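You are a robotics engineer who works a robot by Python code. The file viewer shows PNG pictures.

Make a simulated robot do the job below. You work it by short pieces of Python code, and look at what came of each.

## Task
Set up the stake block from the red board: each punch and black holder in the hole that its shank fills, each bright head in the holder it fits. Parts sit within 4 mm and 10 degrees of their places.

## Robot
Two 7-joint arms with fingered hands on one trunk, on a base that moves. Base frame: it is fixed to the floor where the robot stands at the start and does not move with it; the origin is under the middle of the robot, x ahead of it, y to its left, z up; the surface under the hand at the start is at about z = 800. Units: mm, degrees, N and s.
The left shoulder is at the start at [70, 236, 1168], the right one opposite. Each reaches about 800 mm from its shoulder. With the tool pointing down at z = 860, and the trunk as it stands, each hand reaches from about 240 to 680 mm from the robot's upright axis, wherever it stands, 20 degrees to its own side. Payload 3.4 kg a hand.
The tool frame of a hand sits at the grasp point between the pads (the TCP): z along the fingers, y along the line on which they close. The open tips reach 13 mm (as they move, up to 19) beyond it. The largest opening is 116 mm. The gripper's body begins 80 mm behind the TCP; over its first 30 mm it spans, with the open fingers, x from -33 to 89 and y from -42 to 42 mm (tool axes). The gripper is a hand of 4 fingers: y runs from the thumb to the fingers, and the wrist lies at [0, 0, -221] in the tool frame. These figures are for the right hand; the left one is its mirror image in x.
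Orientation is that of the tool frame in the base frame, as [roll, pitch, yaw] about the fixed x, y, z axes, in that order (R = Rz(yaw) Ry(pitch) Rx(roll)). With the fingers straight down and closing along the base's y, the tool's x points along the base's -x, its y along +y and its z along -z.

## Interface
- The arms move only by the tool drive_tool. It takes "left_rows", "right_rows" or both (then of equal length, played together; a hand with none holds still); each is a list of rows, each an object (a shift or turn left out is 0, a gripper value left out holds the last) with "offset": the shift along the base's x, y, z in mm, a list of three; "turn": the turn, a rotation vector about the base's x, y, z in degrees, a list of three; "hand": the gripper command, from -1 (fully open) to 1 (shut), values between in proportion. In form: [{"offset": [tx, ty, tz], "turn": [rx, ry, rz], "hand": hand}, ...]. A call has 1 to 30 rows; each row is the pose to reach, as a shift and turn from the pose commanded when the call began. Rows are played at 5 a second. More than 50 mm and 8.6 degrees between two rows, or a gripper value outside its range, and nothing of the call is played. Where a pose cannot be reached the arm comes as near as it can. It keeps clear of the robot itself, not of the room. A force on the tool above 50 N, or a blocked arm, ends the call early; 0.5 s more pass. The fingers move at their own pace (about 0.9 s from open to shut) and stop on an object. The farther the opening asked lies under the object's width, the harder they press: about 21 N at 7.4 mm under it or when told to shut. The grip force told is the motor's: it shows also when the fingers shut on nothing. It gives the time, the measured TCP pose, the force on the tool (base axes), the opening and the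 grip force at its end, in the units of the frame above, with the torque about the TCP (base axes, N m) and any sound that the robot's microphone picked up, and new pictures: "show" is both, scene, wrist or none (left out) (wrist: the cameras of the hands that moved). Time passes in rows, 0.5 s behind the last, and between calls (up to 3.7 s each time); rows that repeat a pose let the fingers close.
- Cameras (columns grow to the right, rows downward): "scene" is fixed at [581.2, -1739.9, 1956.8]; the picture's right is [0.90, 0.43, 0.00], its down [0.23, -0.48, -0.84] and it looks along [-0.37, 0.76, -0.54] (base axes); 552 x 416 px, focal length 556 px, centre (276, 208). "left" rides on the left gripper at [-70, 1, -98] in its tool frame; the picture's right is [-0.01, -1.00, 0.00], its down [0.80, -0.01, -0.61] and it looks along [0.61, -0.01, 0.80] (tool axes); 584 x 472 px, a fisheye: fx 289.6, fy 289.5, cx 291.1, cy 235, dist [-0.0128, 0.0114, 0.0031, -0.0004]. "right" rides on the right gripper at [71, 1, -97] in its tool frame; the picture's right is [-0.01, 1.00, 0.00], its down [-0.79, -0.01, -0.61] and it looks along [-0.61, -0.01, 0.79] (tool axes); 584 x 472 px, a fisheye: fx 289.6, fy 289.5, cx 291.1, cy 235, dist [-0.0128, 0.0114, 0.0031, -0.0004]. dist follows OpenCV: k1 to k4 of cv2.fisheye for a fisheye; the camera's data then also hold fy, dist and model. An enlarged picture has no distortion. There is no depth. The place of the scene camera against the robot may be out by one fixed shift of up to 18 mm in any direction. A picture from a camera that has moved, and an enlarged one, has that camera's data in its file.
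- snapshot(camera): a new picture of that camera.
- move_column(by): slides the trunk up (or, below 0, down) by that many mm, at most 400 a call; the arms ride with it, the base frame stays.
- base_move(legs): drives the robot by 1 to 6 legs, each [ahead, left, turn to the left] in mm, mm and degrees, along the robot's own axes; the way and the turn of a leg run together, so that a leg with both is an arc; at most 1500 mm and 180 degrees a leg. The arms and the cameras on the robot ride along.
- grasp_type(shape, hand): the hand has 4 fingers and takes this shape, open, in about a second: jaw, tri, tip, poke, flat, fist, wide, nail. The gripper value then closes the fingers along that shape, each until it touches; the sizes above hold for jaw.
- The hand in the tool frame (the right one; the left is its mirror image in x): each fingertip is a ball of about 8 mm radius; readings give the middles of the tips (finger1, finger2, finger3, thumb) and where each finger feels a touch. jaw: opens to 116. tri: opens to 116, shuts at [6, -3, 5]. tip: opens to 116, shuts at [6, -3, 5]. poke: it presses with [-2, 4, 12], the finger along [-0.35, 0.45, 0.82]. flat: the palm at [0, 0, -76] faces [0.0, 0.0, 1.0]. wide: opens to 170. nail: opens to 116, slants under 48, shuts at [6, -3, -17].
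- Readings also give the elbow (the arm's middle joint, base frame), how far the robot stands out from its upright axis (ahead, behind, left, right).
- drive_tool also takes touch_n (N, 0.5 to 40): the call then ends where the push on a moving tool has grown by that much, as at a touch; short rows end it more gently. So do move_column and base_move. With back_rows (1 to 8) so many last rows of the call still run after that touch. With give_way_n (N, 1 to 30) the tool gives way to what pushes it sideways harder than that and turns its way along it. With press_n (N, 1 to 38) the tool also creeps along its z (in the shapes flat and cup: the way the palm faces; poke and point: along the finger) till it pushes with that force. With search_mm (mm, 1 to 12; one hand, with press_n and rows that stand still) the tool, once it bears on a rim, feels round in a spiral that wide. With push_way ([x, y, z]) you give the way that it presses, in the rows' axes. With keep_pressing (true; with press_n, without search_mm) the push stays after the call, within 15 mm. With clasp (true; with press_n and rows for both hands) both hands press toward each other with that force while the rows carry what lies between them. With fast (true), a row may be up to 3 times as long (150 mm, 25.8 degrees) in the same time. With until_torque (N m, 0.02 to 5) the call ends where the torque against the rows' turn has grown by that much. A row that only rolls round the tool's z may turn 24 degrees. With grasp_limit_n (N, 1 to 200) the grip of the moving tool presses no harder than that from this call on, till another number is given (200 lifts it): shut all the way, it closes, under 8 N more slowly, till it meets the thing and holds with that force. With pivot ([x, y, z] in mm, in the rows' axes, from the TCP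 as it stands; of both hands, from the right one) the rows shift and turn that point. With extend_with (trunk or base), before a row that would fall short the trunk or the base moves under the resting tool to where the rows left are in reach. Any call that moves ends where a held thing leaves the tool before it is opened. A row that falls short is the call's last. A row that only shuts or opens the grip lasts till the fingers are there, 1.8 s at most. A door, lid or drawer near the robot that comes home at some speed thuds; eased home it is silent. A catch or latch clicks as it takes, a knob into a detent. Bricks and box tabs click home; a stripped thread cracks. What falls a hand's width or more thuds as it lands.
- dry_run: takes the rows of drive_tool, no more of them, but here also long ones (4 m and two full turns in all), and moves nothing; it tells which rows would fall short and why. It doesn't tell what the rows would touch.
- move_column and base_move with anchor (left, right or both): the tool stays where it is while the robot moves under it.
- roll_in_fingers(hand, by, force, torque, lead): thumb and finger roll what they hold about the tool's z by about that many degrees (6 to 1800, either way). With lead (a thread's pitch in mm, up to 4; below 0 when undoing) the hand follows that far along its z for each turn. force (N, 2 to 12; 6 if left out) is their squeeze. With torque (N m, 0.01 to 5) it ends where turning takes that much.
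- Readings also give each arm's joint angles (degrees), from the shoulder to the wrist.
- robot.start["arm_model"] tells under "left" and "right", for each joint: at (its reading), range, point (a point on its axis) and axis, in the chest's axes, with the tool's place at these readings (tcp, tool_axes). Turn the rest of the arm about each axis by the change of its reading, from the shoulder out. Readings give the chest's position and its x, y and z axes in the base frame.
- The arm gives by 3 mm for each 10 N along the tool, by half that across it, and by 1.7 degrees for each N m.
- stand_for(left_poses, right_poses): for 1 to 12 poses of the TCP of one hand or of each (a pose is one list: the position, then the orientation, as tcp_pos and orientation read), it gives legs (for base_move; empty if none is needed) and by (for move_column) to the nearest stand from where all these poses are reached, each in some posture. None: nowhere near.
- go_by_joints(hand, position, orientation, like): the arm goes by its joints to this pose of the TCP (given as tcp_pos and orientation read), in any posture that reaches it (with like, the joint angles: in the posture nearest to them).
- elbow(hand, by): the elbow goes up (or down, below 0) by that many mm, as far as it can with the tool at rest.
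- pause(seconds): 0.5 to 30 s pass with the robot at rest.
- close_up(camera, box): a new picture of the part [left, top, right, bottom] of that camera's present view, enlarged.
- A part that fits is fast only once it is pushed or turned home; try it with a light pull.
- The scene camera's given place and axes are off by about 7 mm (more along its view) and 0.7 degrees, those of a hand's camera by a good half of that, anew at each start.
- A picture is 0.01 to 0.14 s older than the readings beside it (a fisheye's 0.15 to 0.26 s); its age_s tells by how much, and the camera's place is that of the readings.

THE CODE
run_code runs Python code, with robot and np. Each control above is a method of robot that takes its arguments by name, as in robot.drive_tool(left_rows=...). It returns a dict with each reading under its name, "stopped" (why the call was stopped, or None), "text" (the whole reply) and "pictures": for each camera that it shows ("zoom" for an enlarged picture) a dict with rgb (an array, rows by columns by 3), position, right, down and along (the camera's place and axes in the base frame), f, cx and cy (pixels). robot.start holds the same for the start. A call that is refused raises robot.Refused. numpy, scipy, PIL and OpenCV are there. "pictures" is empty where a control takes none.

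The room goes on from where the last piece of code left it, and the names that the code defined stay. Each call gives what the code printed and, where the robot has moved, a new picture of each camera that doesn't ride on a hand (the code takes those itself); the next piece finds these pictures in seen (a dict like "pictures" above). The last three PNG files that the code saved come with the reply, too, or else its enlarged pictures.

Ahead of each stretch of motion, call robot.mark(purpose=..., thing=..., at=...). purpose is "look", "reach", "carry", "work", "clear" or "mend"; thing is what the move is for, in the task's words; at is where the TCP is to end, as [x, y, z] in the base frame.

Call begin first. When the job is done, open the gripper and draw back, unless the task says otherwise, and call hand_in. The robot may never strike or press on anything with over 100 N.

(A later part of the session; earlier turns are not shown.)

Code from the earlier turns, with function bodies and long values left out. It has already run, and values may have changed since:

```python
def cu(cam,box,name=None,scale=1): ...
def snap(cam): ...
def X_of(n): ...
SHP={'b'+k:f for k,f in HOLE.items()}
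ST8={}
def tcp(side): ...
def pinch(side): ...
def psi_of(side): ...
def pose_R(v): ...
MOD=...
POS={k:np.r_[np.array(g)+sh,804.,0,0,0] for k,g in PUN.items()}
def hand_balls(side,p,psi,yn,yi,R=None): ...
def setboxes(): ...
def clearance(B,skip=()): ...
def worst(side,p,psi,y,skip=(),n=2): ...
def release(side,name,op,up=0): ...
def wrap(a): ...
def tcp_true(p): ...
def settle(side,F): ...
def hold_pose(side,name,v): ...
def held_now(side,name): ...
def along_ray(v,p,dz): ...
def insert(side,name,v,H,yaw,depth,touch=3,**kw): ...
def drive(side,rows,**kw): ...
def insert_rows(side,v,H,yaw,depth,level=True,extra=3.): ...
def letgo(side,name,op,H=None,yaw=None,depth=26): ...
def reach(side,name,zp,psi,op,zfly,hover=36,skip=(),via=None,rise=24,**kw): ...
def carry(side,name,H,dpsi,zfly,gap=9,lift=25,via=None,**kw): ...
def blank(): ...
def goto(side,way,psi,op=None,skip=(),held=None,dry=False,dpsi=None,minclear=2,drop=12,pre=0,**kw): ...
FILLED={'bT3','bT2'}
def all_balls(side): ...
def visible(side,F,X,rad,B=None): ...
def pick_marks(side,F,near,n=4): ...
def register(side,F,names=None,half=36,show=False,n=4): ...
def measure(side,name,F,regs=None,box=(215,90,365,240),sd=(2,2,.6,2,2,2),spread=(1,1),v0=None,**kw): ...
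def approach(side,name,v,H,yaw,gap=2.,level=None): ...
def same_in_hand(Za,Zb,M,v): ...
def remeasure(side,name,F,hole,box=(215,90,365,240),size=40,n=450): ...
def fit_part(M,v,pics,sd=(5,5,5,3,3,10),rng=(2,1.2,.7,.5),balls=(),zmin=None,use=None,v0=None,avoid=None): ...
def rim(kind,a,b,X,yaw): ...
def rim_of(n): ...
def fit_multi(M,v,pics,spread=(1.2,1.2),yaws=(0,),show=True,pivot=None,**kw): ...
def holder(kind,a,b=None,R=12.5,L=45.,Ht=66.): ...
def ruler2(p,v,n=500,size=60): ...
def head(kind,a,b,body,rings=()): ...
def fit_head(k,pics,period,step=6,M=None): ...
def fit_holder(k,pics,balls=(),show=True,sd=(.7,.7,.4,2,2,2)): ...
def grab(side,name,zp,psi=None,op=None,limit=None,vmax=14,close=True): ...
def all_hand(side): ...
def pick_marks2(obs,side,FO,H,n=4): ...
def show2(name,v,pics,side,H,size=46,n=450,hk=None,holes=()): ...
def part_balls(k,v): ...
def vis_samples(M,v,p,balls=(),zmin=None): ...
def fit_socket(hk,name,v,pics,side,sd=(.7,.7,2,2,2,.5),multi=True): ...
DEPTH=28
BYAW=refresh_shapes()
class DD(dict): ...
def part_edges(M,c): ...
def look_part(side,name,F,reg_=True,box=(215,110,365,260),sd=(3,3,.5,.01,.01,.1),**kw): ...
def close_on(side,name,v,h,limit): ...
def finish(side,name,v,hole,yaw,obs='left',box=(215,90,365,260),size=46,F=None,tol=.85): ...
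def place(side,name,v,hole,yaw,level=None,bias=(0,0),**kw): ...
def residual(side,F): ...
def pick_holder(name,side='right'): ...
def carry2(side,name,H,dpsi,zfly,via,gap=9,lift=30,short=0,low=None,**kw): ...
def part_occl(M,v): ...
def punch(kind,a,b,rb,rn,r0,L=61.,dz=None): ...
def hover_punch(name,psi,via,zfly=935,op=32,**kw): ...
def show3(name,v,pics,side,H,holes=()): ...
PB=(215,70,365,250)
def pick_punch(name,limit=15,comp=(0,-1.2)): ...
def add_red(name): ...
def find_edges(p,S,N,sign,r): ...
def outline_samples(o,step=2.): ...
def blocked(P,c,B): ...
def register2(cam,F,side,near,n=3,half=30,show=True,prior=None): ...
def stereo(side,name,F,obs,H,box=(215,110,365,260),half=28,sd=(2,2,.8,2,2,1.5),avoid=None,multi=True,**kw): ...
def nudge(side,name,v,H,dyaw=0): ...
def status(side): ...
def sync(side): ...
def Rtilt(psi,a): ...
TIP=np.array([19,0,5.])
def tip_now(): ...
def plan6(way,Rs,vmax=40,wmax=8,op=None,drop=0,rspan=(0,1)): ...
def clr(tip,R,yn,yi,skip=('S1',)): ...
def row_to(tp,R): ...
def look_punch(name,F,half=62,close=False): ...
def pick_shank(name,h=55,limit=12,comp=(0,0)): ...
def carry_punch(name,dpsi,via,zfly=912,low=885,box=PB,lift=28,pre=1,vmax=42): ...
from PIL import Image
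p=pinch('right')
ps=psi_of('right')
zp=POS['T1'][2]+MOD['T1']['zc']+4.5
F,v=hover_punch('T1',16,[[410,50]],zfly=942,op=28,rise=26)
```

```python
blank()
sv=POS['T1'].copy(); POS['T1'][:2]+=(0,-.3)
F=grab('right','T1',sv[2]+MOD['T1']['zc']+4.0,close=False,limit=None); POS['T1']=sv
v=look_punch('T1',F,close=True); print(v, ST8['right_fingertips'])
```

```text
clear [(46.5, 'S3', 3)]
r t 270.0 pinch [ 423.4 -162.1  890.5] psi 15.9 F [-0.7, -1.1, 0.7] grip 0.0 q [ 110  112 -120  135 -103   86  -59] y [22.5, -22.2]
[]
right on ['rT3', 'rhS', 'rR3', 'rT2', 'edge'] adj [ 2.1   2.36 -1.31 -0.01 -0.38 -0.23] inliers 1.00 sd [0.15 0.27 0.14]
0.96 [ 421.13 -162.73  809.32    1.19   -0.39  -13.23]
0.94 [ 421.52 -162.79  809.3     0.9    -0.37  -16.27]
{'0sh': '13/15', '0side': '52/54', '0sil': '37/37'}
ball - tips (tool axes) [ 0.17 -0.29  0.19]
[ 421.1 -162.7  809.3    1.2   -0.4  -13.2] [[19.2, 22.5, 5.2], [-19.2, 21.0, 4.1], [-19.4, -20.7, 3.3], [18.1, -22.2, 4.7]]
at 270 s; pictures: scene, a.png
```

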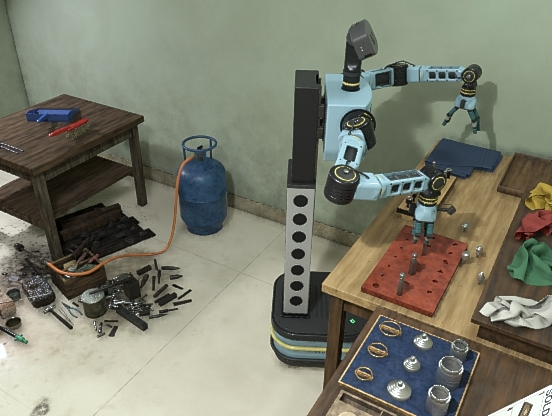

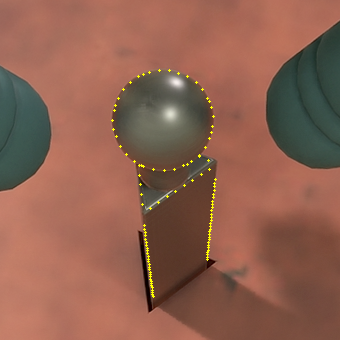

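```python
blank()
r=drive('right',[dict(hand=1.0)]*6,grasp_limit_n=12); F=sync('right'); status('right'); print([l for l in r['text'].split('\n') if 'right_touch' in l])
v=look_punch('T1',F,close=True); hold_pose('right','T1',v); print(v, ST8['right_fingertips'], ST8['right_opening'])
carry2('right','T1',X_of('bT1'),-23,862,[[425,-40]],lift=26,low=864,pre=0,gap=10,vmax=40,dry=True)
```

```text
r t 272.0 pinch [ 423.5 -162.1  890.4] psi 15.9 F [-0.2, 0.8, -0.2] grip 11.7 q [ 110  112 -120  135 -103   86  -59] y [12.4, -10.2]
['right_touch: [[19.0, 7.5, 2.6], -, -, [18.7, -4.8, 2.8]]']
right on ['rT3', 'rO2', 'rhS', 'rR3', 'edge'] adj [ 1.51  1.25  0.23  0.01 -0.41 -0.27] inliers 1.00 sd [0.15 0.28 0.14]
0.93 [ 421.14 -162.05  809.48    1.21   -1.29  -12.97]
{'0sh': '12/15', '0side': '52/55', '0sil': '18/18'}
ball - tips (tool axes) [ 0.01  0.92 -2.01]
[ 421.1 -162.   809.5    1.2   -1.3  -13. ] [[19.5, 12.4, 3.7], [-18.6, 6.4, 4.2], [-19.4, -4.9, 4.3], [18.6, -10.2, 4.1]] 3.7
14 rows; clear [(10.0, 'held-block', 12), (18.9, 'egg', 12), (34.0, 'held-red', 2), (56.5, 'S3', 0)]
at 272 s; pictures: scene, a.png
```

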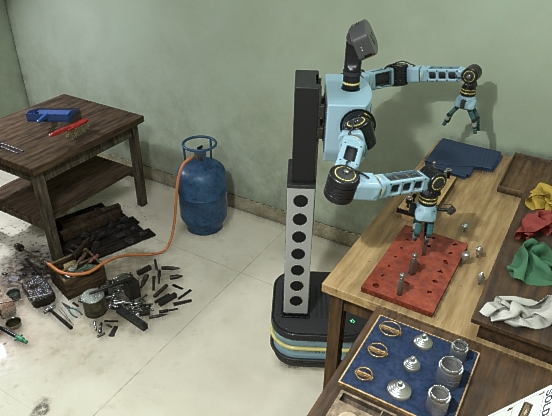

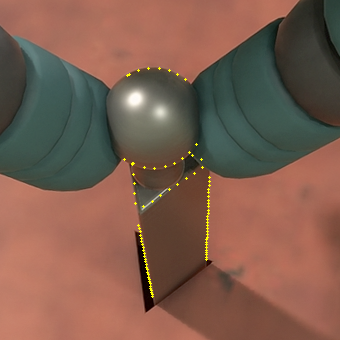

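```python
blank()
F,v=carry_punch('T1',-23,[[425,-40]],zfly=862,low=864,lift=26,pre=0,vmax=40)
```

```text
14 rows; clear [(10.0, 'held-block', 12), (18.9, 'egg', 12), (34.0, 'held-red', 2), (56.5, 'S3', 0)]
r t 275.0 pinch [374.4  76.8 934.6] psi -6.9 F [-0.3, -0.3, -0.5] grip 12.0 q [ 109   51 -112  135  -86   77   19] y [12.4, -10.2]
right on ['bO3', 'bS3', 'rhT', 'edge', 'edge', 'edge'] adj [ 2.12  0.39 -1.63 -0.06 -0.16 -0.04] inliers 0.91 sd [0.25 0.28 0.11]
left on ['bT1', 'rO1', 'rT3', 'edge', 'edge', 'edge'] adj [ 0.51  1.02 -0.47  0.01 -0.08  0.04] inliers 0.85 sd [0.31 0.31 0.4 ]
0.56 [374.39  74.58 855.4    0.42  -0.19 -27.83]
0.53 [374.33  74.58 855.29   0.43  -0.35 -32.79]
{'0foot': '21/24', '0sh': '8/15', '0side': '37/87', '0sil': '16/22', '1foot': '14/24', '1sh': '8/16', '1side': '57/90', '1sil': '0/8'}
carried [373.28  74.72 854.74   1.    -0.49 -35.83] 
fitted  [374.39  74.58 855.4    0.42  -0.19 -27.83] 
err [ 1.18 -0.28 13.43]
axis - tips [0.3 0.6 0. ] h 75.8
at 275 s; pictures: scene, a.png
```

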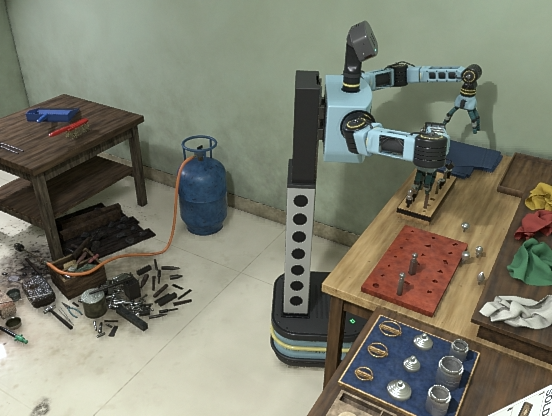

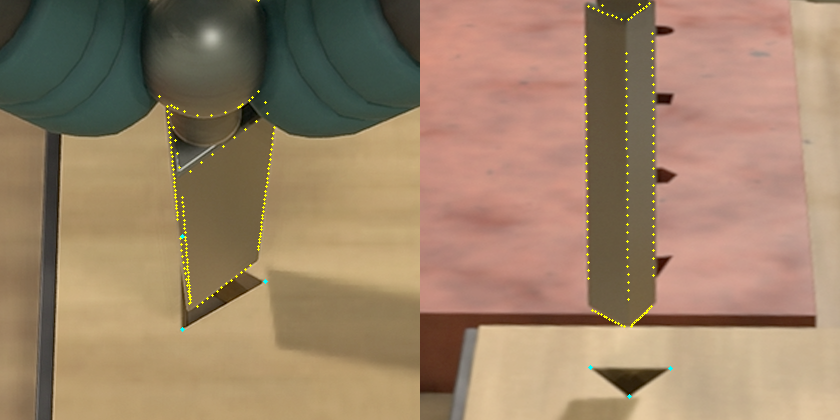

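```python
blank()
v[5]=-28.8
v,d=place('right','T1',v,'bT1',BYAW-120,box=PB,size=40); print(v,d)
```

```text
r t 276.2 pinch [374.5  76.4 924.2] psi -14.1 F [0.1, 0.1, 0.0] grip 11.7 q [ 107   50 -114  134  -89   75   27] y [12.4, -10.2]
right on ['bO3', 'bS3', 'rhT', 'edge', 'edge', 'edge'] adj [ 1.75  0.63 -0.94 -0.11 -0.18  0.02] inliers 0.97 sd [0.24 0.28 0.12]
left on ['rO1', 'rT3', 'edge', 'edge', 'edge'] adj [ 0.55  0.42 -0.52 -0.03 -0.07  0.06] inliers 0.87 sd [0.31 0.34 0.4 ]
0.56 {'0foot': '22/24', '0sh': '7/15', '0side': '40/87', '0sil': '16/22', '1foot': '12/24', '1sh': '9/16', '1side': '53/90', '1sil': '1/7'}
carried [373.82  74.77 844.57   0.25  -0.31 -36.12] 
fitted  [373.71  74.66 844.64   0.32  -0.3  -36.95] 
err [ 0.5  -0.2   2.68]
clear [(4.7, 'egg', 11)]
STOP: stopped in row 13 (right hand): the force on the tool changed by as much as was asked; the
r t 279.4 pinch [372.8  76.5 893.7] psi -14.2 F [-0.7, -0.1, -0.2] grip 12.2 q [ 103   49 -116  133  -95   73   29] y [11.2, -10.2]
rows 14 foot [372.8  75.8 813.    0.1  -0.1 -36.9] depth 29.0
SEATED
[373.7  74.7 844.6   0.3  -0.3 -37. ] 28.99706849231984
at 279 s; pictures: scene, a.png
```

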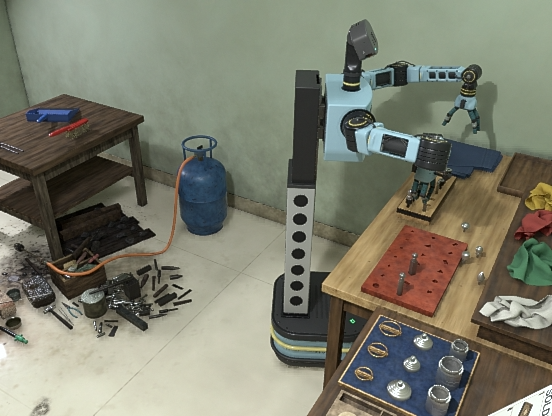

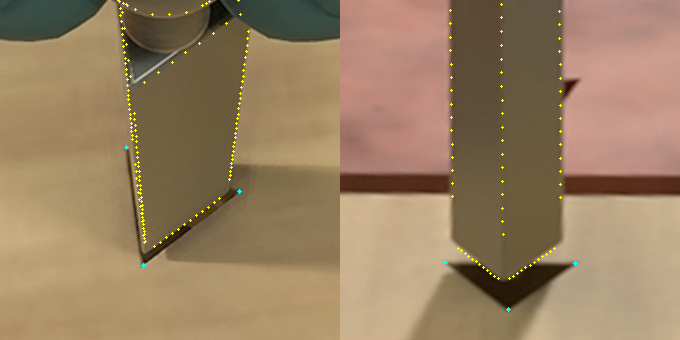

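```python
blank()
p=pinch('right'); ps=psi_of('right')
for yy in (16,18,20):
    c=clearance(hand_balls('right',p,ps,yy,yy),('T1',)); print(yy,sorted([(round(c[k],1),k) for k in c])[:3])
F=letgo('right','T1',20,X_of('bT1'),BYAW-120,DEPTH)
zp=POS['O3'][2]+MOD['O3']['zc']+4.5
reach('right','O3',zp,-24,34,938,hover=26,via=[[425,-100]],vmax=48,dry=True,rise=26)
```

```text
16 [(6.4, 'Hrect'), (6.7, 'egg'), (8.1, 'flat')]
18 [(6.9, 'Hrect'), (7.5, 'egg'), (7.8, 'flat')]
20 [(7.5, 'Hrect'), (7.5, 'flat'), (8.3, 'egg')]
r t 280.4 pinch [372.6  76.5 893.9] psi -14.2 F [0.0, -0.6, 0.3] grip 0.0 q [ 103   49 -116  133  -95   73   29] y [19.1, -17.8]
18 rows; clear [(2.4, 'T1', 0), (14.2, 'egg', 1), (18.3, 'O3', 16), (26.3, 'S3', 9)]
at 280 s; pictures: scene, a.png
```

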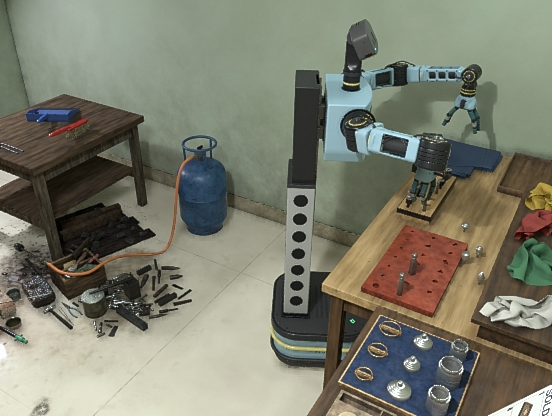

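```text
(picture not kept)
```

```python
blank()
zp=POS['O3'][2]+MOD['O3']['zc']+4.5
F=reach('right','O3',zp,-24,34,938,hover=26,via=[[425,-100]],vmax=48,rise=26)
v=look_punch('O3',F); print(v)
```

```text
18 rows; clear [(2.4, 'T1', 0), (14.2, 'egg', 1), (18.3, 'O3', 16), (26.3, 'S3', 9)]
r t 284.1 pinch [ 397.3 -394.7  919.7] psi -24.2 F [0.0, 0.6, 0.1] grip 0.0 q [ 102  133 -101  112  -98   91  -65] y [24.6, -24.9]
right on ['rS4', 'rO4', 'rhR', 'rS1'] adj [ 0.2   1.32 -1.54  0.01 -0.01 -0.03] inliers 0.98 sd [0.43 0.42 0.19]
0.87 [ 398.24 -393.15  808.51   -0.24    0.19   -1.38]
{'0ring': '17/24', '0sil': '107/119'}
ball - tips (tool axes) [-0.09 -2.11 27.17]
[ 398.2 -393.1  808.5   -0.2    0.2   -1.4]
at 284 s; pictures: scene, a.png
```

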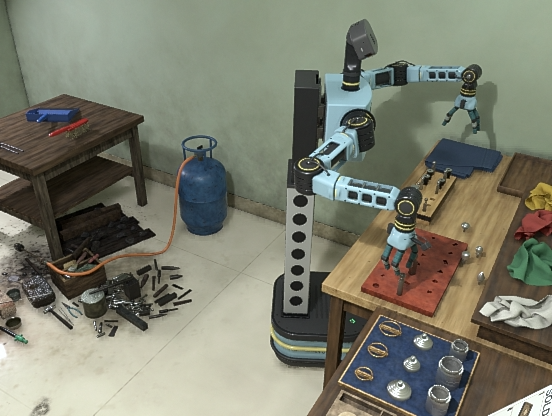

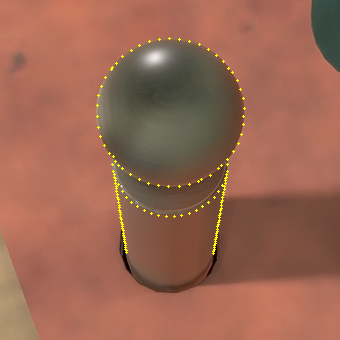

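```python
blank()
sv=POS['O3'].copy(); POS['O3'][:2]+=(0,-.4)
F=grab('right','O3',sv[2]+MOD['O3']['zc']+3.5,close=False,limit=None); POS['O3']=sv
v=look_punch('O3',F,close=True); print(v, ST8['right_fingertips'])
```

```text
clear [(47.9, 'S3', 3)]
r t 285.5 pinch [ 398.6 -394.5  890.9] psi -24.1 F [0.1, 0.2, 0.4] grip 0.1 q [ 102  133 -105  111 -100   87  -65] y [24.6, -24.9]
[]
right on ['rO4', 'rS1', 'rS2', 'rT2'] adj [-1.33  1.21 -0.55 -0.06  0.03  0.06] inliers 1.00 sd [0.21 0.38 0.19]
0.95 [ 398.17 -392.98  808.26   -0.13    0.1    -1.38]
{'0ring': '24/27', '0sil': '116/120'}
ball - tips (tool axes) [-0.56 -0.03 -2.17]
[ 398.2 -393.   808.3   -0.1    0.1   -1.4] [[18.5, 24.6, 4.8], [-19.1, 25.2, 5.0], [-19.1, -25.3, 5.1], [19.3, -24.9, 5.0]]
at 286 s; pictures: scene, a.png
```

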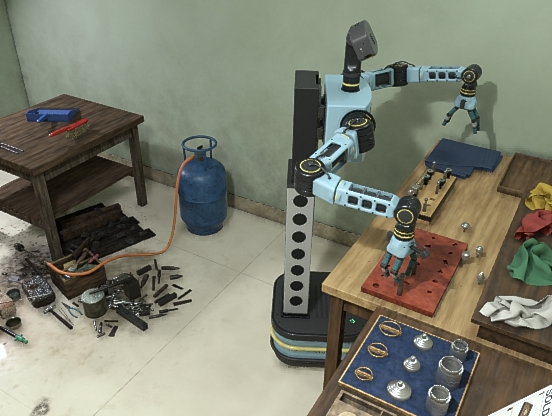

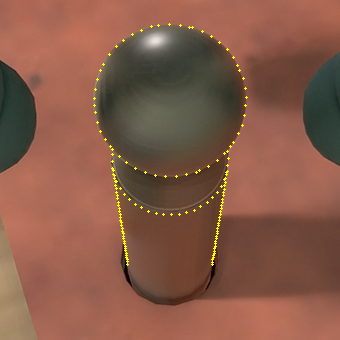

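```python
blank()
r=drive('right',[dict(hand=1.0)]*6,grasp_limit_n=15); F=sync('right'); status('right'); print([l for l in r['text'].split('\n') if 'right_touch' in l])
v=look_punch('O3',F,close=True); hold_pose('right','O3',v); print(v, ST8['right_fingertips'], ST8['right_opening'])
carry2('right','O3',X_of('bO3'),18,862,[[452,-290],[450,-60],[425,90]],lift=26,low=864,pre=0,gap=10,vmax=42,dry=True)
```

```text
r t 288.4 pinch [ 398.4 -394.1  890.6] psi -24.1 F [-0.2, 0.4, -0.3] grip 14.8 q [ 102  133 -105  111 -100   87  -65] y [13.8, -13.0]
['right_touch: [[17.4, 8.8, 4.1], -, -, [18.8, -8.0, 2.7]]']
right on ['rS4', 'rO4', 'rS1', 'rhR'] adj [-0.25  0.03 -0.27  0.   -0.02  0.05] inliers 0.94 sd [0.37 0.37 0.16]
0.90 [ 398.43 -392.31  808.48   -0.81   -1.24   -1.38]
{'0ring': '22/28', '0sil': '92/98'}
ball - tips (tool axes) [-1.16  0.66 -3.63]
[ 398.4 -392.3  808.5   -0.8   -1.2   -1.4] [[19.2, 13.8, 5.0], [-20.0, 4.8, 4.1], [-18.4, -5.7, 4.9], [19.3, -13.0, 3.9]] 6.9
21 rows; clear [(10.0, 'held-block', 19), (20.9, 'held-S3', 4), (22.8, 'flat', 19), (35.1, 'held-red', 2)]
at 288 s; pictures: scene, a.png
```

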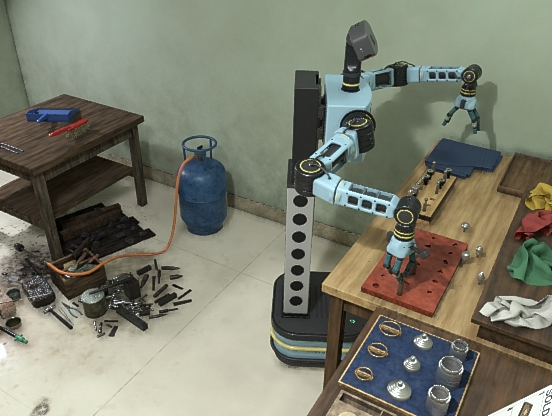

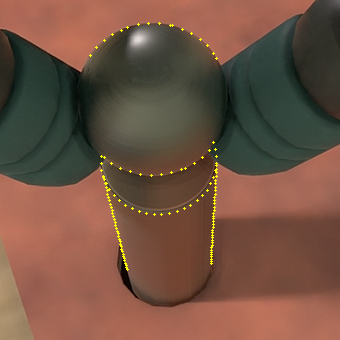

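```python
blank()
r=robot.pause(seconds=0.5) if False else None
F=snap('right'); print({k:(ST8[k]) for k in ('time_s',)})
v=look_punch('O3',F,close=True); print(v)
Z=cu('right',[215,80,365,250]); Image.fromarray(Z['rgb']).save('b.png')
```

```text
{'time_s': 288.4}
right on ['rS4', 'rO4', 'rS1', 'rhR'] adj [-0.28  0.01 -0.26  0.   -0.02  0.06] inliers 0.95 sd [0.37 0.37 0.16]
0.92 [ 398.4  -392.26  808.57   -0.75   -1.29   -1.38]
{'0ring': '22/28', '0sil': '94/98'}
ball - tips (tool axes) [-1.11  0.67 -3.73]
[ 398.4 -392.3  808.6   -0.8   -1.3   -1.4]
at 288 s; pictures: a.png, b.png
```

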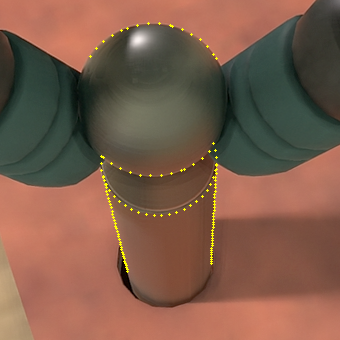

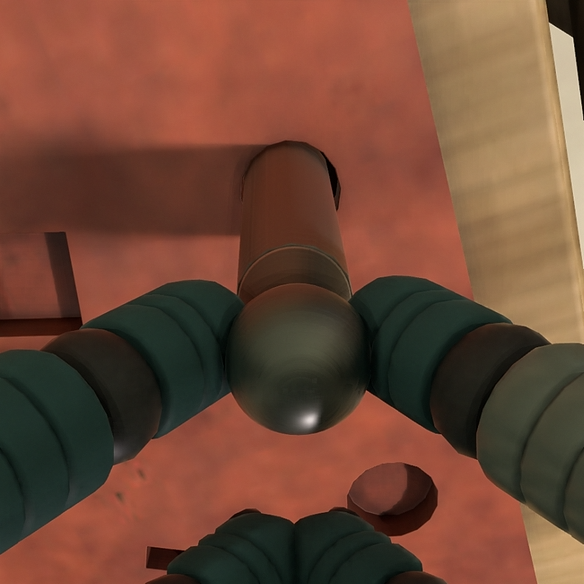

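```python
blank()
r=robot.pause(seconds=1.0); print(r['time_s'],r['right_fingertips'],r['right_touch'],r['right_opening'])
F=snap('right')
Z2=cu('right',[215,80,365,250])
v=look_punch('O3',F,close=True); print(v)
def ball_px(Z,v,name):
    import cv2
    return None
d=np.abs(Z2['rgb'].astype(int)-Z['rgb'].astype(int)).mean(2); Image.fromarray(np.clip(d*6,0,255).astype(np.uint8)).save('b.png')
```

```text
289.4 [[19.2, 13.8, 5.0], [-20.0, 4.8, 4.1], [-18.4, -5.7, 4.9], [19.3, -13.0, 3.9]] [[17.9, 8.4, 4.0], None, None, [18.2, -7.9, 2.6]] 6.9
right on ['rS4', 'rO4', 'rS1', 'rhR'] adj [-0.7   0.97 -0.27  0.   -0.03  0.07] inliers 0.97 sd [0.37 0.37 0.16]
0.89 [ 398.08 -392.03  808.92   -1.09   -0.79   -1.38]
{'0ring': '21/28', '0sil': '91/98'}
ball - tips (tool axes) [-1.32  0.64 -3.38]
[ 398.1 -392.   808.9   -1.1   -0.8   -1.4]
at 289 s; pictures: scene, a.png, b.png
```

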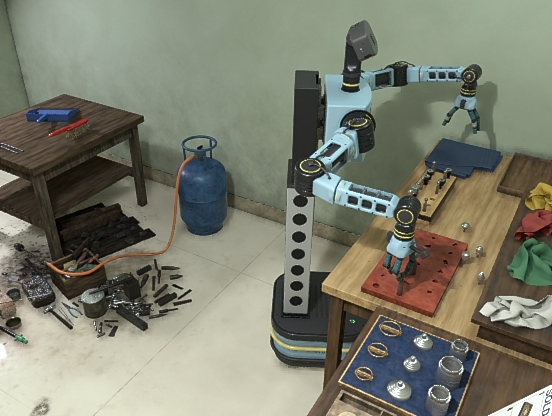

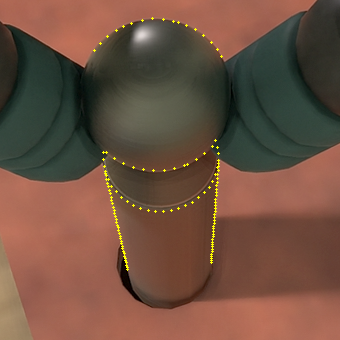

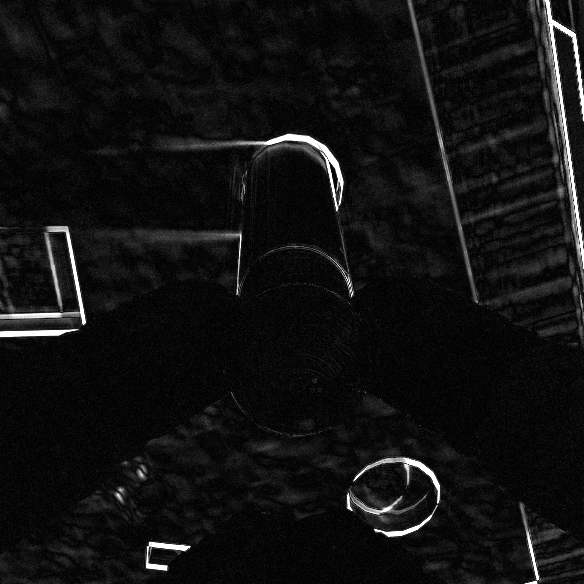

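```python
blank(); hold_pose('right','O3',v)
F,v=carry_punch('O3',18,[[452,-290],[450,-60],[425,90]],zfly=862,low=864,lift=26,pre=0,vmax=42)
```

```text
21 rows; clear [(10.0, 'held-block', 19), (21.3, 'held-S3', 4), (22.9, 'flat', 19), (35.3, 'held-red', 2)]
r t 294.4 pinch [379.5 124.  933.4] psi -6.2 F [0.8, 0.2, -1.2] grip 14.9 q [ 100   42 -104  127  -89   80   22] y [9.6, -10.8]
right on ['bS3', 'rhT', 'rO1', 'edge', 'edge', 'edge'] adj [ 1.7   1.32 -0.74 -0.04 -0.2  -0.05] inliers 0.99 sd [0.23 0.24 0.12]
left on ['rO1', 'rT3', 'edge', 'edge', 'edge'] adj [ 0.58  0.32 -0.73 -0.03 -0.09  0.05] inliers 0.86 sd [0.3  0.37 0.4 ]
0.68 [379.11 124.09 853.81  -0.54  -0.58  16.47]
{'0foot': '10/17', '0ring': '6/22', '0sil': '92/106', '1foot': '0/11', '1ring': '11/28', '1sil': '76/102'}
carried [378.74 124.3  852.25  -1.    -1.38  16.47] 
fitted  [379.11 124.09 853.81  -0.54  -0.58  16.47] 
err [ 0.57 -0.4  11.85]
axis - tips [-0.4 -0.4 -0. ] h 76.1
at 294 s; pictures: scene, a.png
```

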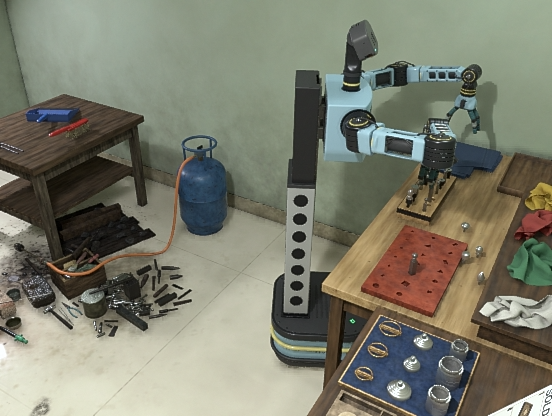

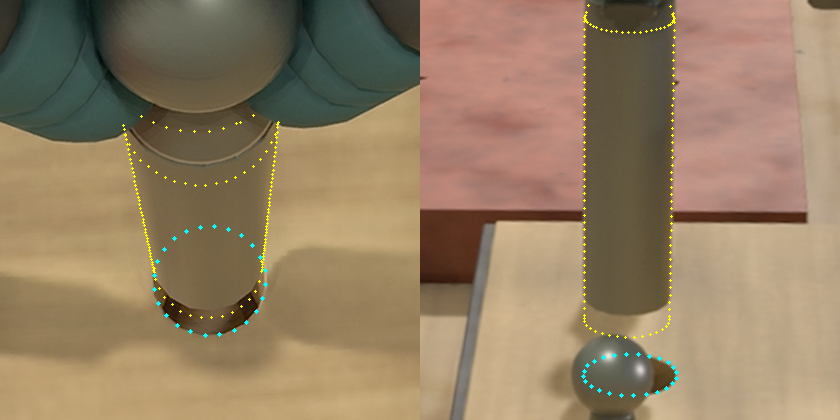

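```python
blank()
w=v.copy(); w[2]+=5; w[0]-=1; hold_pose('right','O3',w)
F=snap('right')
v,pics=stereo('right','O3',F,'left',X_of('bO3'),box=PB,sd=(2,2,2,2.5,2.5,.01),avoid=rim_of('bO3'),half=40); show3('O3',v,pics,'right',X_of('bO3'),['bO3'])
P,R=tcp('right'); w=pose_R(v).T@(tip_now()-v[:3]); print('axis - tips',R.T@(v[:3]+pose_R(v)@[0,0,w[2]]-P)-TIP,'h %.1f'%w[2]); print(ST8['right_fingertips'],ST8.get('right_touch'))
Image.fromarray(pics[0]['rgb']).save('b.png')
```

```text
right on ['bS3', 'rhT', 'rO1', 'edge', 'edge', 'edge'] adj [ 1.5   1.24 -0.72 -0.06 -0.16 -0.02] inliers 0.99 sd [0.23 0.25 0.12]
left on ['rO1', 'rT3', 'edge', 'edge', 'edge'] adj [ 0.6   0.28 -0.77 -0.03 -0.09  0.05] inliers 0.81 sd [0.31 0.37 0.4 ]
0.85 [379.09 124.05 858.39  -0.6   -0.47  16.47]
{'0foot': '15/17', '0ring': '16/18', '0sil': '103/104', '1foot': '14/17', '1ring': '5/28', '1sil': '83/95'}
carried [378.1  124.13 858.76  -0.52  -0.53  16.47] 
fitted  [379.09 124.05 858.39  -0.6   -0.47  16.47] 
err [ 0.55 -0.44 16.42]
axis - tips [-0.5 -0.5  0. ] h 71.4
[[19.3, 9.6, 3.9], [-20.0, 4.8, 4.1], [-18.4, -5.7, 4.9], [18.9, -10.8, 3.8]] [[19.8, 6.4, 2.0], None, None, [18.7, -7.9, 1.1]]
at 294 s; pictures: a.png, b.png
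```

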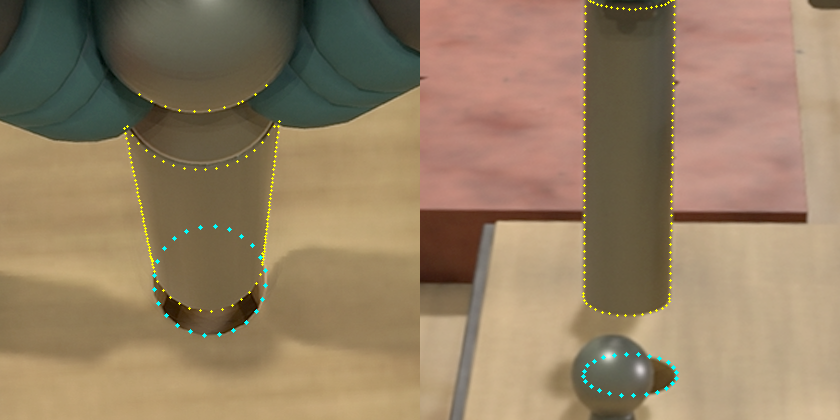

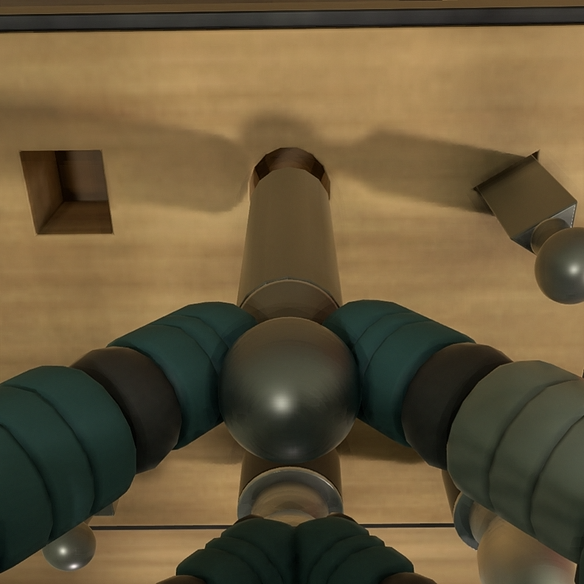

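```python
blank()
H=X_of('bO3')
for ps in (-9,-6,-3):
  for zz in (890.4,894,898):
    c=clearance(hand_balls('right',[*H[:2],zz],ps,10.5,5.3),('O3',)); c2=clearance(hand_balls('right',[*H[:2],zz],ps,20,20),('O3',)); print(ps,zz,sorted([(round(c[k],1),k) for k in c])[:2],sorted([(round(c2[k],1),k) for k in c])[:3])
```

```text
-9 890.4 [(3.1, 'flat'), (6.5, 'Htri')] [(4.6, 'T1'), (6.0, 'egg'), (9.8, 'Htri')]
-9 894 [(2.5, 'flat'), (9.0, 'Htri')] [(7.3, 'T1'), (7.6, 'egg'), (10.5, 'flat')]
-9 898 [(2.2, 'flat'), (12.1, 'Htri')] [(9.2, 'flat'), (9.6, 'egg'), (10.2, 'T1')]
-6 890.4 [(4.3, 'flat'), (7.0, 'Htri')] [(4.5, 'T1'), (7.4, 'egg'), (11.6, 'Htri')]
-6 894 [(3.6, 'flat'), (9.4, 'Htri')] [(7.2, 'T1'), (8.8, 'egg'), (12.3, 'flat')]
-6 898 [(3.0, 'flat'), (12.4, 'Htri')] [(10.1, 'T1'), (10.4, 'egg'), (11.1, 'flat')]
-3 890.4 [(3.0, 'flat'), (6.5, 'Htri')] [(4.6, 'T1'), (9.1, 'egg'), (9.6, 'Htri')]
-3 894 [(2.4, 'flat'), (9.0, 'Htri')] [(7.3, 'T1'), (10.0, 'egg'), (10.3, 'flat')]
-3 898 [(2.1, 'flat'), (12.1, 'Htri')] [(9.0, 'flat'), (10.2, 'T1'), (11.5, 'egg')]
at 294 s; pictures: a.png
```

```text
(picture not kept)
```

```python
blank()
v,d=place('right','O3',v,'bO3',0,box=PB,size=44); print(v,d)
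```

```text
r t 295.9 pinch [378.6 124.1 920.1] psi -6.2 F [-1.1, 0.6, -1.7] grip 14.8 q [  98   42 -105  127  -91   79   22] y [9.6, -10.8]
right on ['bS3', 'rhT', 'rO1', 'edge', 'edge', 'edge'] adj [ 2.03 -0.09 -0.55 -0.11 -0.22 -0.01] inliers 0.99 sd [0.2  0.22 0.11]
left on ['rO1', 'rT3', 'edge', 'edge', 'edge'] adj [ 0.65  0.22 -0.77 -0.04 -0.09  0.05] inliers 0.82 sd [0.3  0.36 0.4 ]
0.88 {'0foot': '12/17', '0ring': '16/18', '0sil': '103/104', '1foot': '3/4', '1ring': '14/28', '1sil': '82/91'}
carried [378.9  123.54 844.16  -0.58  -0.48  16.47] 
fitted  [378.8  123.59 843.82  -0.59  -0.51  16.47] 
err [ 0.26 -0.89  1.85]
r t 296.6 pinch [377.1 125.9 920.3] psi -6.2 F [0.0, -0.7, -1.2] grip 15.3 q [  98   42 -105  127  -91   79   22] y [9.6, -10.8]
right on ['bS3', 'rhT', 'rO1', 'edge', 'edge', 'edge'] adj [ 2.75 -0.97 -1.2  -0.04 -0.21 -0.04] inliers 0.99 sd [0.2  0.22 0.11]
left on ['rO1', 'rT3', 'edge', 'edge', 'edge'] adj [ 0.61  0.32 -0.69 -0.04 -0.09  0.05] inliers 0.86 sd [0.3  0.36 0.4 ]
0.84 {'0foot': '16/17', '0ring': '15/18', '0sil': '98/104', '1foot': '2/5', '1ring': '10/28', '1sil': '79/91'}
carried [378.5  124.63 843.98  -0.63  -0.54  16.47] 
fitted  [378.44 124.6  843.98  -0.61  -0.5   16.47] 
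err [-0.09  0.12  2.01]
clear [(2.3, 'T1', 13), (3.2, 'flat', 6)]
STOP: stopped in row 14 (right hand): the force on the tool changed by as much as was asked; the
r t 299.9 pinch [379.2 126.6 890.1] psi -6.3 F [-0.1, -0.5, 0.3] grip 14.7 q [  95   41 -107  125  -95   76   22] y [9.6, -10.8]
rows 14 foot [378.7 127.1 813.4  -0.1   0.   16.5] depth 28.6
SEATED
[378.4 124.6 844.   -0.6  -0.5  16.5] 28.59276445961916
at 300 s; pictures: scene, a.png
```

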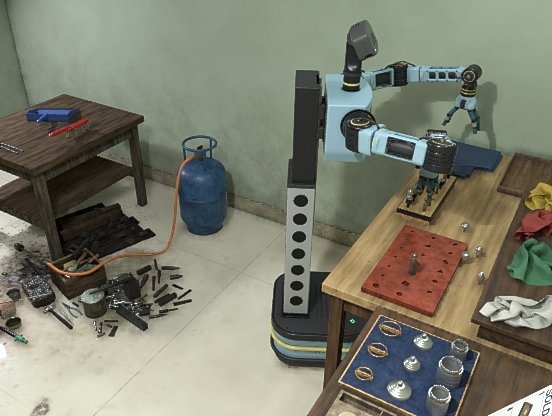

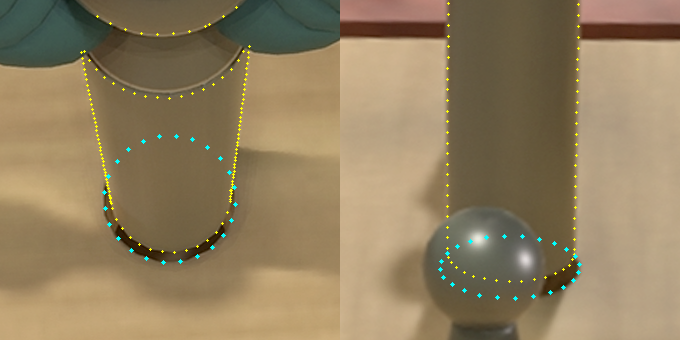

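```python
blank()
F=letgo('right','O3',26,X_of('bO3'),0,DEPTH)
H=X_of('bS3')
for h in (71.5,80):
    print(h,[(ps,worst('right',[*H[:2],814+h+5],ps,21,('S3',))) for ps in (-26,-16,-6,4,14,20,26,34)])
```

```text
r t 301.0 pinch [379.9 127.4 889. ] psi -6.2 F [-0.2, 0.9, -0.3] grip 0.1 q [  95   41 -107  125  -95   76   22] y [20.7, -21.3]
71.5 [(-26, [(4.4, 'O3'), (5.1, 'flat')]), (-16, [(0.5, 'O3'), (2.9, 'flat')]), (-6, [(-0.9, 'O3'), (4.0, 'O1')]), (4, [(0.6, 'O3'), (5.4, 'O1')]), (14, [(4.5, 'O3'), (6.2, 'R1')]), (20, [(2.8, 'O3'), (3.3, 'R1')]), (26, [(-1.5, 'O3'), (1.6, 'R1')]), (34, [(-7.1, 'O3'), (1.0, 'R1')])]
80 [(-26, [(6.4, 'R1'), (9.1, 'O3')]), (-16, [(6.3, 'O3'), (8.5, 'flat')]), (-6, [(5.3, 'O3'), (8.3, 'flat')]), (4, [(6.4, 'O3'), (10.0, 'R1')]), (14, [(6.3, 'R1'), (9.1, 'O3')]), (20, [(4.8, 'R1'), (7.5, 'O3')]), (26, [(3.4, 'O3'), (4.1, 'R1')]), (34, [(-2.3, 'O3'), (5.4, 'R1')])]
at 301 s; pictures: scene, a.png
```

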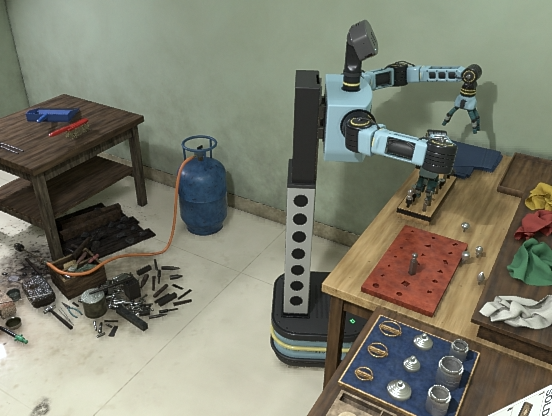

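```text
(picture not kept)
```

```python
blank()
zp=POS['S3'][2]+MOD['S3']['zc']+4.5
reach('right','S3',zp,-21,34,940,hover=26,via=[[425,-80]],vmax=48,rise=30,dry=True)
F=reach('right','S3',zp,-21,34,940,hover=26,via=[[425,-80]],vmax=48,rise=30,minclear=0.5)
v=look_punch('S3',F); print(v)
```

```text
16 rows; clear [(0.7, 'O3', 0), (18.4, 'S3', 14), (29.7, 'T1', 3), (108.9, 'red', 6)]
16 rows; clear [(0.7, 'O3', 0), (18.4, 'S3', 14), (29.7, 'T1', 3), (108.9, 'red', 6)]
r t 304.4 pinch [ 409.3 -281.9  919.9] psi -20.8 F [-0.3, 0.1, -0.2] grip 0.1 q [ 102  127 -104  128  -98   91  -46] y [23.9, -23.9]
right on ['rS4', 'rO2', 'rS2', 'rhD'] adj [-0.81  1.48 -1.29  0.06 -0.02  0.06] inliers 0.91 sd [0.39 0.37 0.17]
0.90 [ 409.7  -277.56  808.53    0.31   -0.12   44.88]
0.85 [ 408.85 -277.27  808.23    0.79   -0.32   43.17]
{'0sh': '25/26', '0side': '67/81', '0sil': '50/50'}
ball - tips (tool axes) [-0.34 -3.55 27.19]
[ 409.7 -277.6  808.5    0.3   -0.1   44.9]
at 304 s; pictures: scene, a.png
```

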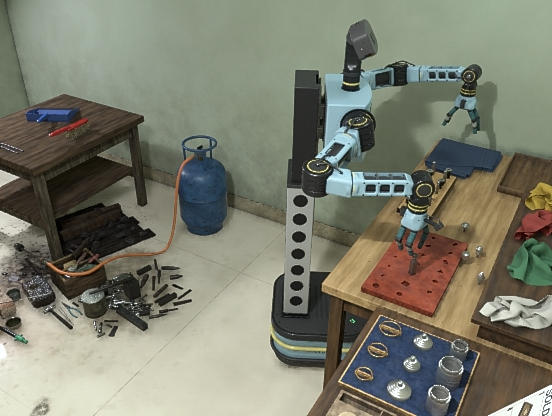

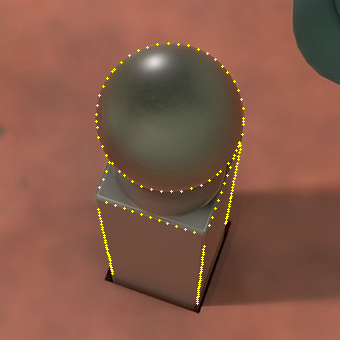

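```python
blank()
sv=POS['S3'].copy(); POS['S3'][:2]+=(0,-.4)
F=grab('right','S3',sv[2]+MOD['S3']['zc']+5.5,close=False,limit=None); POS['S3']=sv
v=look_punch('S3',F,close=True); print(v, ST8['right_fingertips'])
```

```text
clear [(64.0, 'red', 3)]
r t 305.8 pinch [ 411.5 -276.5  893.5] psi -20.8 F [0.5, -0.7, 0.6] grip 0.0 q [ 100  127 -108  128 -101   86  -45] y [23.9, -23.9]
[]
right on ['rO2', 'rS4', 'rhD', 'rT2'] adj [ 2.32  1.55 -0.59  0.02 -0.08  0.14] inliers 1.00 sd [0.38 0.28 0.14]
0.87 [ 409.62 -277.5   808.47    0.29   -0.25   44.86]
0.83 [ 408.81 -277.32  808.31    0.8    -0.38   43.17]
{'0sh': '21/26', '0side': '66/81', '0sil': '50/50'}
ball - tips (tool axes) [ 0.   -0.39  0.36]
[ 409.6 -277.5  808.5    0.3   -0.2   44.9] [[19.0, 23.9, 3.7], [-18.8, 24.1, 4.1], [-18.9, -24.6, 3.2], [19.1, -23.9, 3.7]]
at 306 s; pictures: scene, a.png
```

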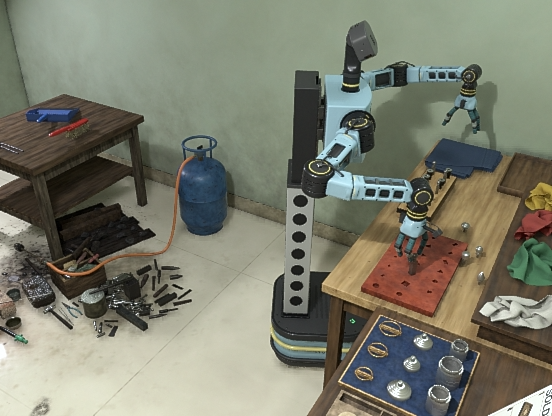

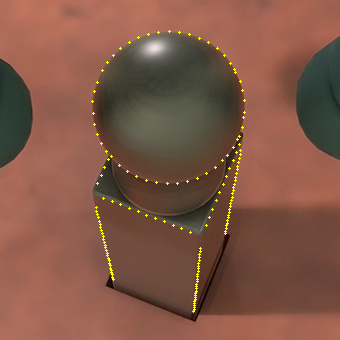

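```python
blank()
r=drive('right',[dict(offset=[0,0,-1.2])]+[dict(offset=[0,0,-1.2],hand=1.0)]*6,grasp_limit_n=15); F=sync('right'); status('right'); print([l for l in r['text'].split('\n') if 'right_touch' in l])
v=look_punch('S3',F,close=True); hold_pose('right','S3',v); print(v, ST8['right_fingertips'], ST8['right_opening'])
carry2('right','S3',X_of('bS3'),37,862,[[440,-100],[442,100],[420,160]],lift=26,low=864,pre=0,gap=10,vmax=42,dry=True)
```

```text
r t 309.3 pinch [ 409.7 -276.9  892.2] psi -20.9 F [-0.2, 0.2, -0.7] grip 14.6 q [ 100  127 -108  128 -101   86  -45] y [14.7, -14.0]
['right_touch: [[18.7, 8.6, 3.5], -, -, [18.7, -8.7, 2.2]]']
right on ['rO2', 'rS4', 'rhD', 'rhO'] adj [ 0.82 -0.02 -0.83  0.02 -0.03  0.04] inliers 0.99 sd [0.37 0.31 0.15]
0.82 [ 408.89 -276.6   808.24    0.89   -0.72   41.52]
0.75 [ 409.56 -276.77  808.45    0.53   -0.59   43.17]
{'0sh': '22/25', '0side': '59/81', '0sil': '30/30'}
ball - tips (tool axes) [ 0.1  -0.25 -1.42]
[ 408.9 -276.6  808.2    0.9   -0.7   41.5] [[18.3, 14.7, 3.9], [-19.1, 5.6, 3.4], [-19.7, -4.5, 4.7], [19.0, -14.0, 2.4]] 10.8
19 rows; clear [(10.0, 'held-block', 17), (32.6, 'O3', 17), (36.1, 'held-red', 2), (46.3, 'T1', 9)]
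at 309 s; pictures: scene, a.png
```

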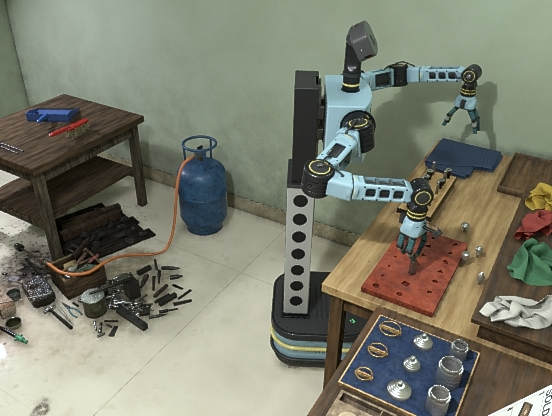

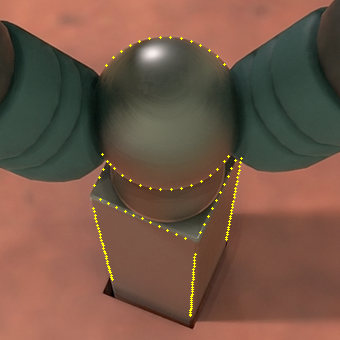

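```python
blank(); v[5]=43.5; POS['S3']=v; hold_pose('right','S3',v)
F,v=carry_punch('S3',37,[[440,-100],[442,100],[420,160]],zfly=862,low=864,lift=26,pre=0,vmax=40)
```

```text
20 rows; clear [(10.0, 'held-block', 18), (32.0, 'held-red', 2), (32.6, 'O3', 18), (46.2, 'T1', 10)]
r t 314.2 pinch [384.7 175.4 936.2] psi 16.3 F [-0.4, -0.8, -1.6] grip 15.2 q [  99   34 -102  118  -86   80   -1] y [12.9, -14.0]
right on ['rhT', 'rO1', 'rR2', 'edge', 'edge', 'edge'] adj [ 2.64  1.31 -0.04  0.07 -0.14  0.03] inliers 0.99 sd [0.19 0.17 0.1 ]
left on ['rO1', 'rT3', 'edge', 'edge', 'edge', 'edge'] adj [ 0.07  2.12 -0.24  0.09  0.    0.08] inliers 0.77 sd [0.24 0.15 0.37]
0.78 [384.75 174.8  853.66   0.7   -0.85  81.81]
0.53 [384.2  174.28 851.7    0.51  -0.88  84.62]
{'0foot': '32/32', '0sh': '22/25', '0side': '58/89', '0sil': '27/28', '1foot': '9/18', '1sh': '18/33', '1side': '84/90', '1sil': '16/26'}
carried [382.63 173.27 852.4    1.37  -0.1   80.58] 
fitted  [384.75 174.8  853.66   0.7   -0.85  81.81] 
err [ 0.93  0.79 11.69]
axis - tips [ 1.3 -0.4  0. ] h 78.3
at 314 s; pictures: scene, a.png
```

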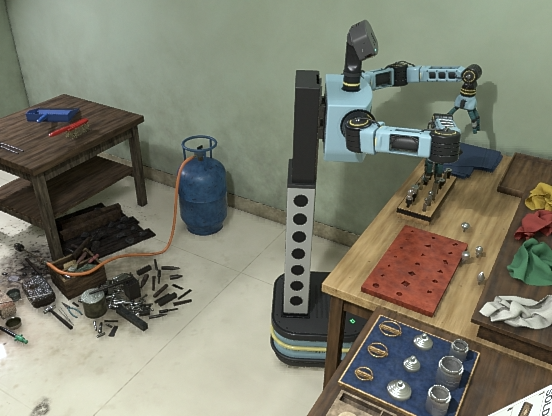

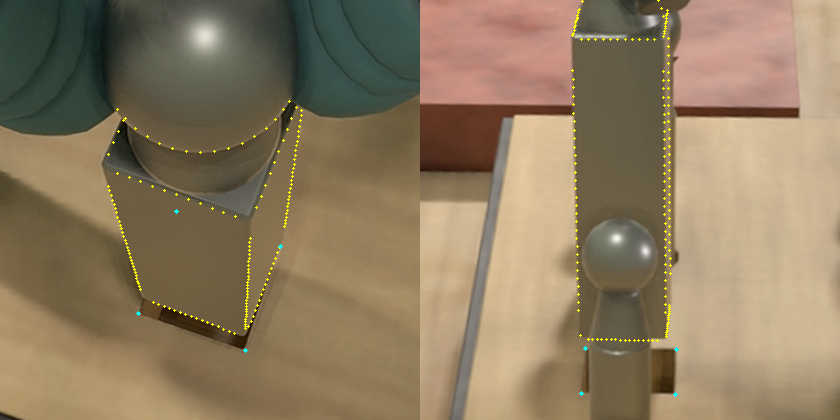

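```python
blank()
v,d=place('right','S3',v,'bS3',BYAW,box=PB,size=44); print(v,d)
```

```text
r t 315.5 pinch [383.2 173.4 927. ] psi 18.2 F [-0.4, -0.8, -2.2] grip 14.8 q [  98   33 -103  118  -88   79   -3] y [12.9, -14.0]
right on ['rhT', 'rO1', 'rR2', 'edge', 'edge', 'edge'] adj [ 1.37  2.05 -2.09  0.25 -0.17 -0.08] inliers 1.00 sd [0.2  0.17 0.1 ]
left on ['rO1', 'rT3', 'edge', 'edge', 'edge', 'edge'] adj [-0.3   2.32 -0.55  0.12  0.04  0.11] inliers 0.78 sd [0.24 0.15 0.38]
0.76 {'0foot': '32/32', '0sh': '21/25', '0side': '52/90', '0sil': '28/28', '1foot': '19/20', '1sh': '11/33', '1side': '83/87', '1sil': '7/17'}
carried [384.03 174.51 846.39   0.56  -0.86  83.8 ] 
fitted  [383.96 174.48 846.35   0.71  -0.84  84.07] 
err [0.14 0.47 4.38]
clear [(7.6, 'O3', 13), (12.3, 'R1', 9)]
STOP: stopped in row 13 (right hand): the force on the tool changed by as much as was asked; the
r t 318.7 pinch [383.1 174.5 897.8] psi 18.2 F [0.2, 0.7, -0.4] grip 14.9 q [  95   32 -106  117  -92   77   -1] y [12.9, -13.4]
rows 14 foot [384.4 174.9 814.4   0.    0.2  84.1] depth 27.5
SEATED
[384.  174.5 846.3   0.7  -0.8  84.1] 27.546178501119243
at 319 s; pictures: scene, a.png
```

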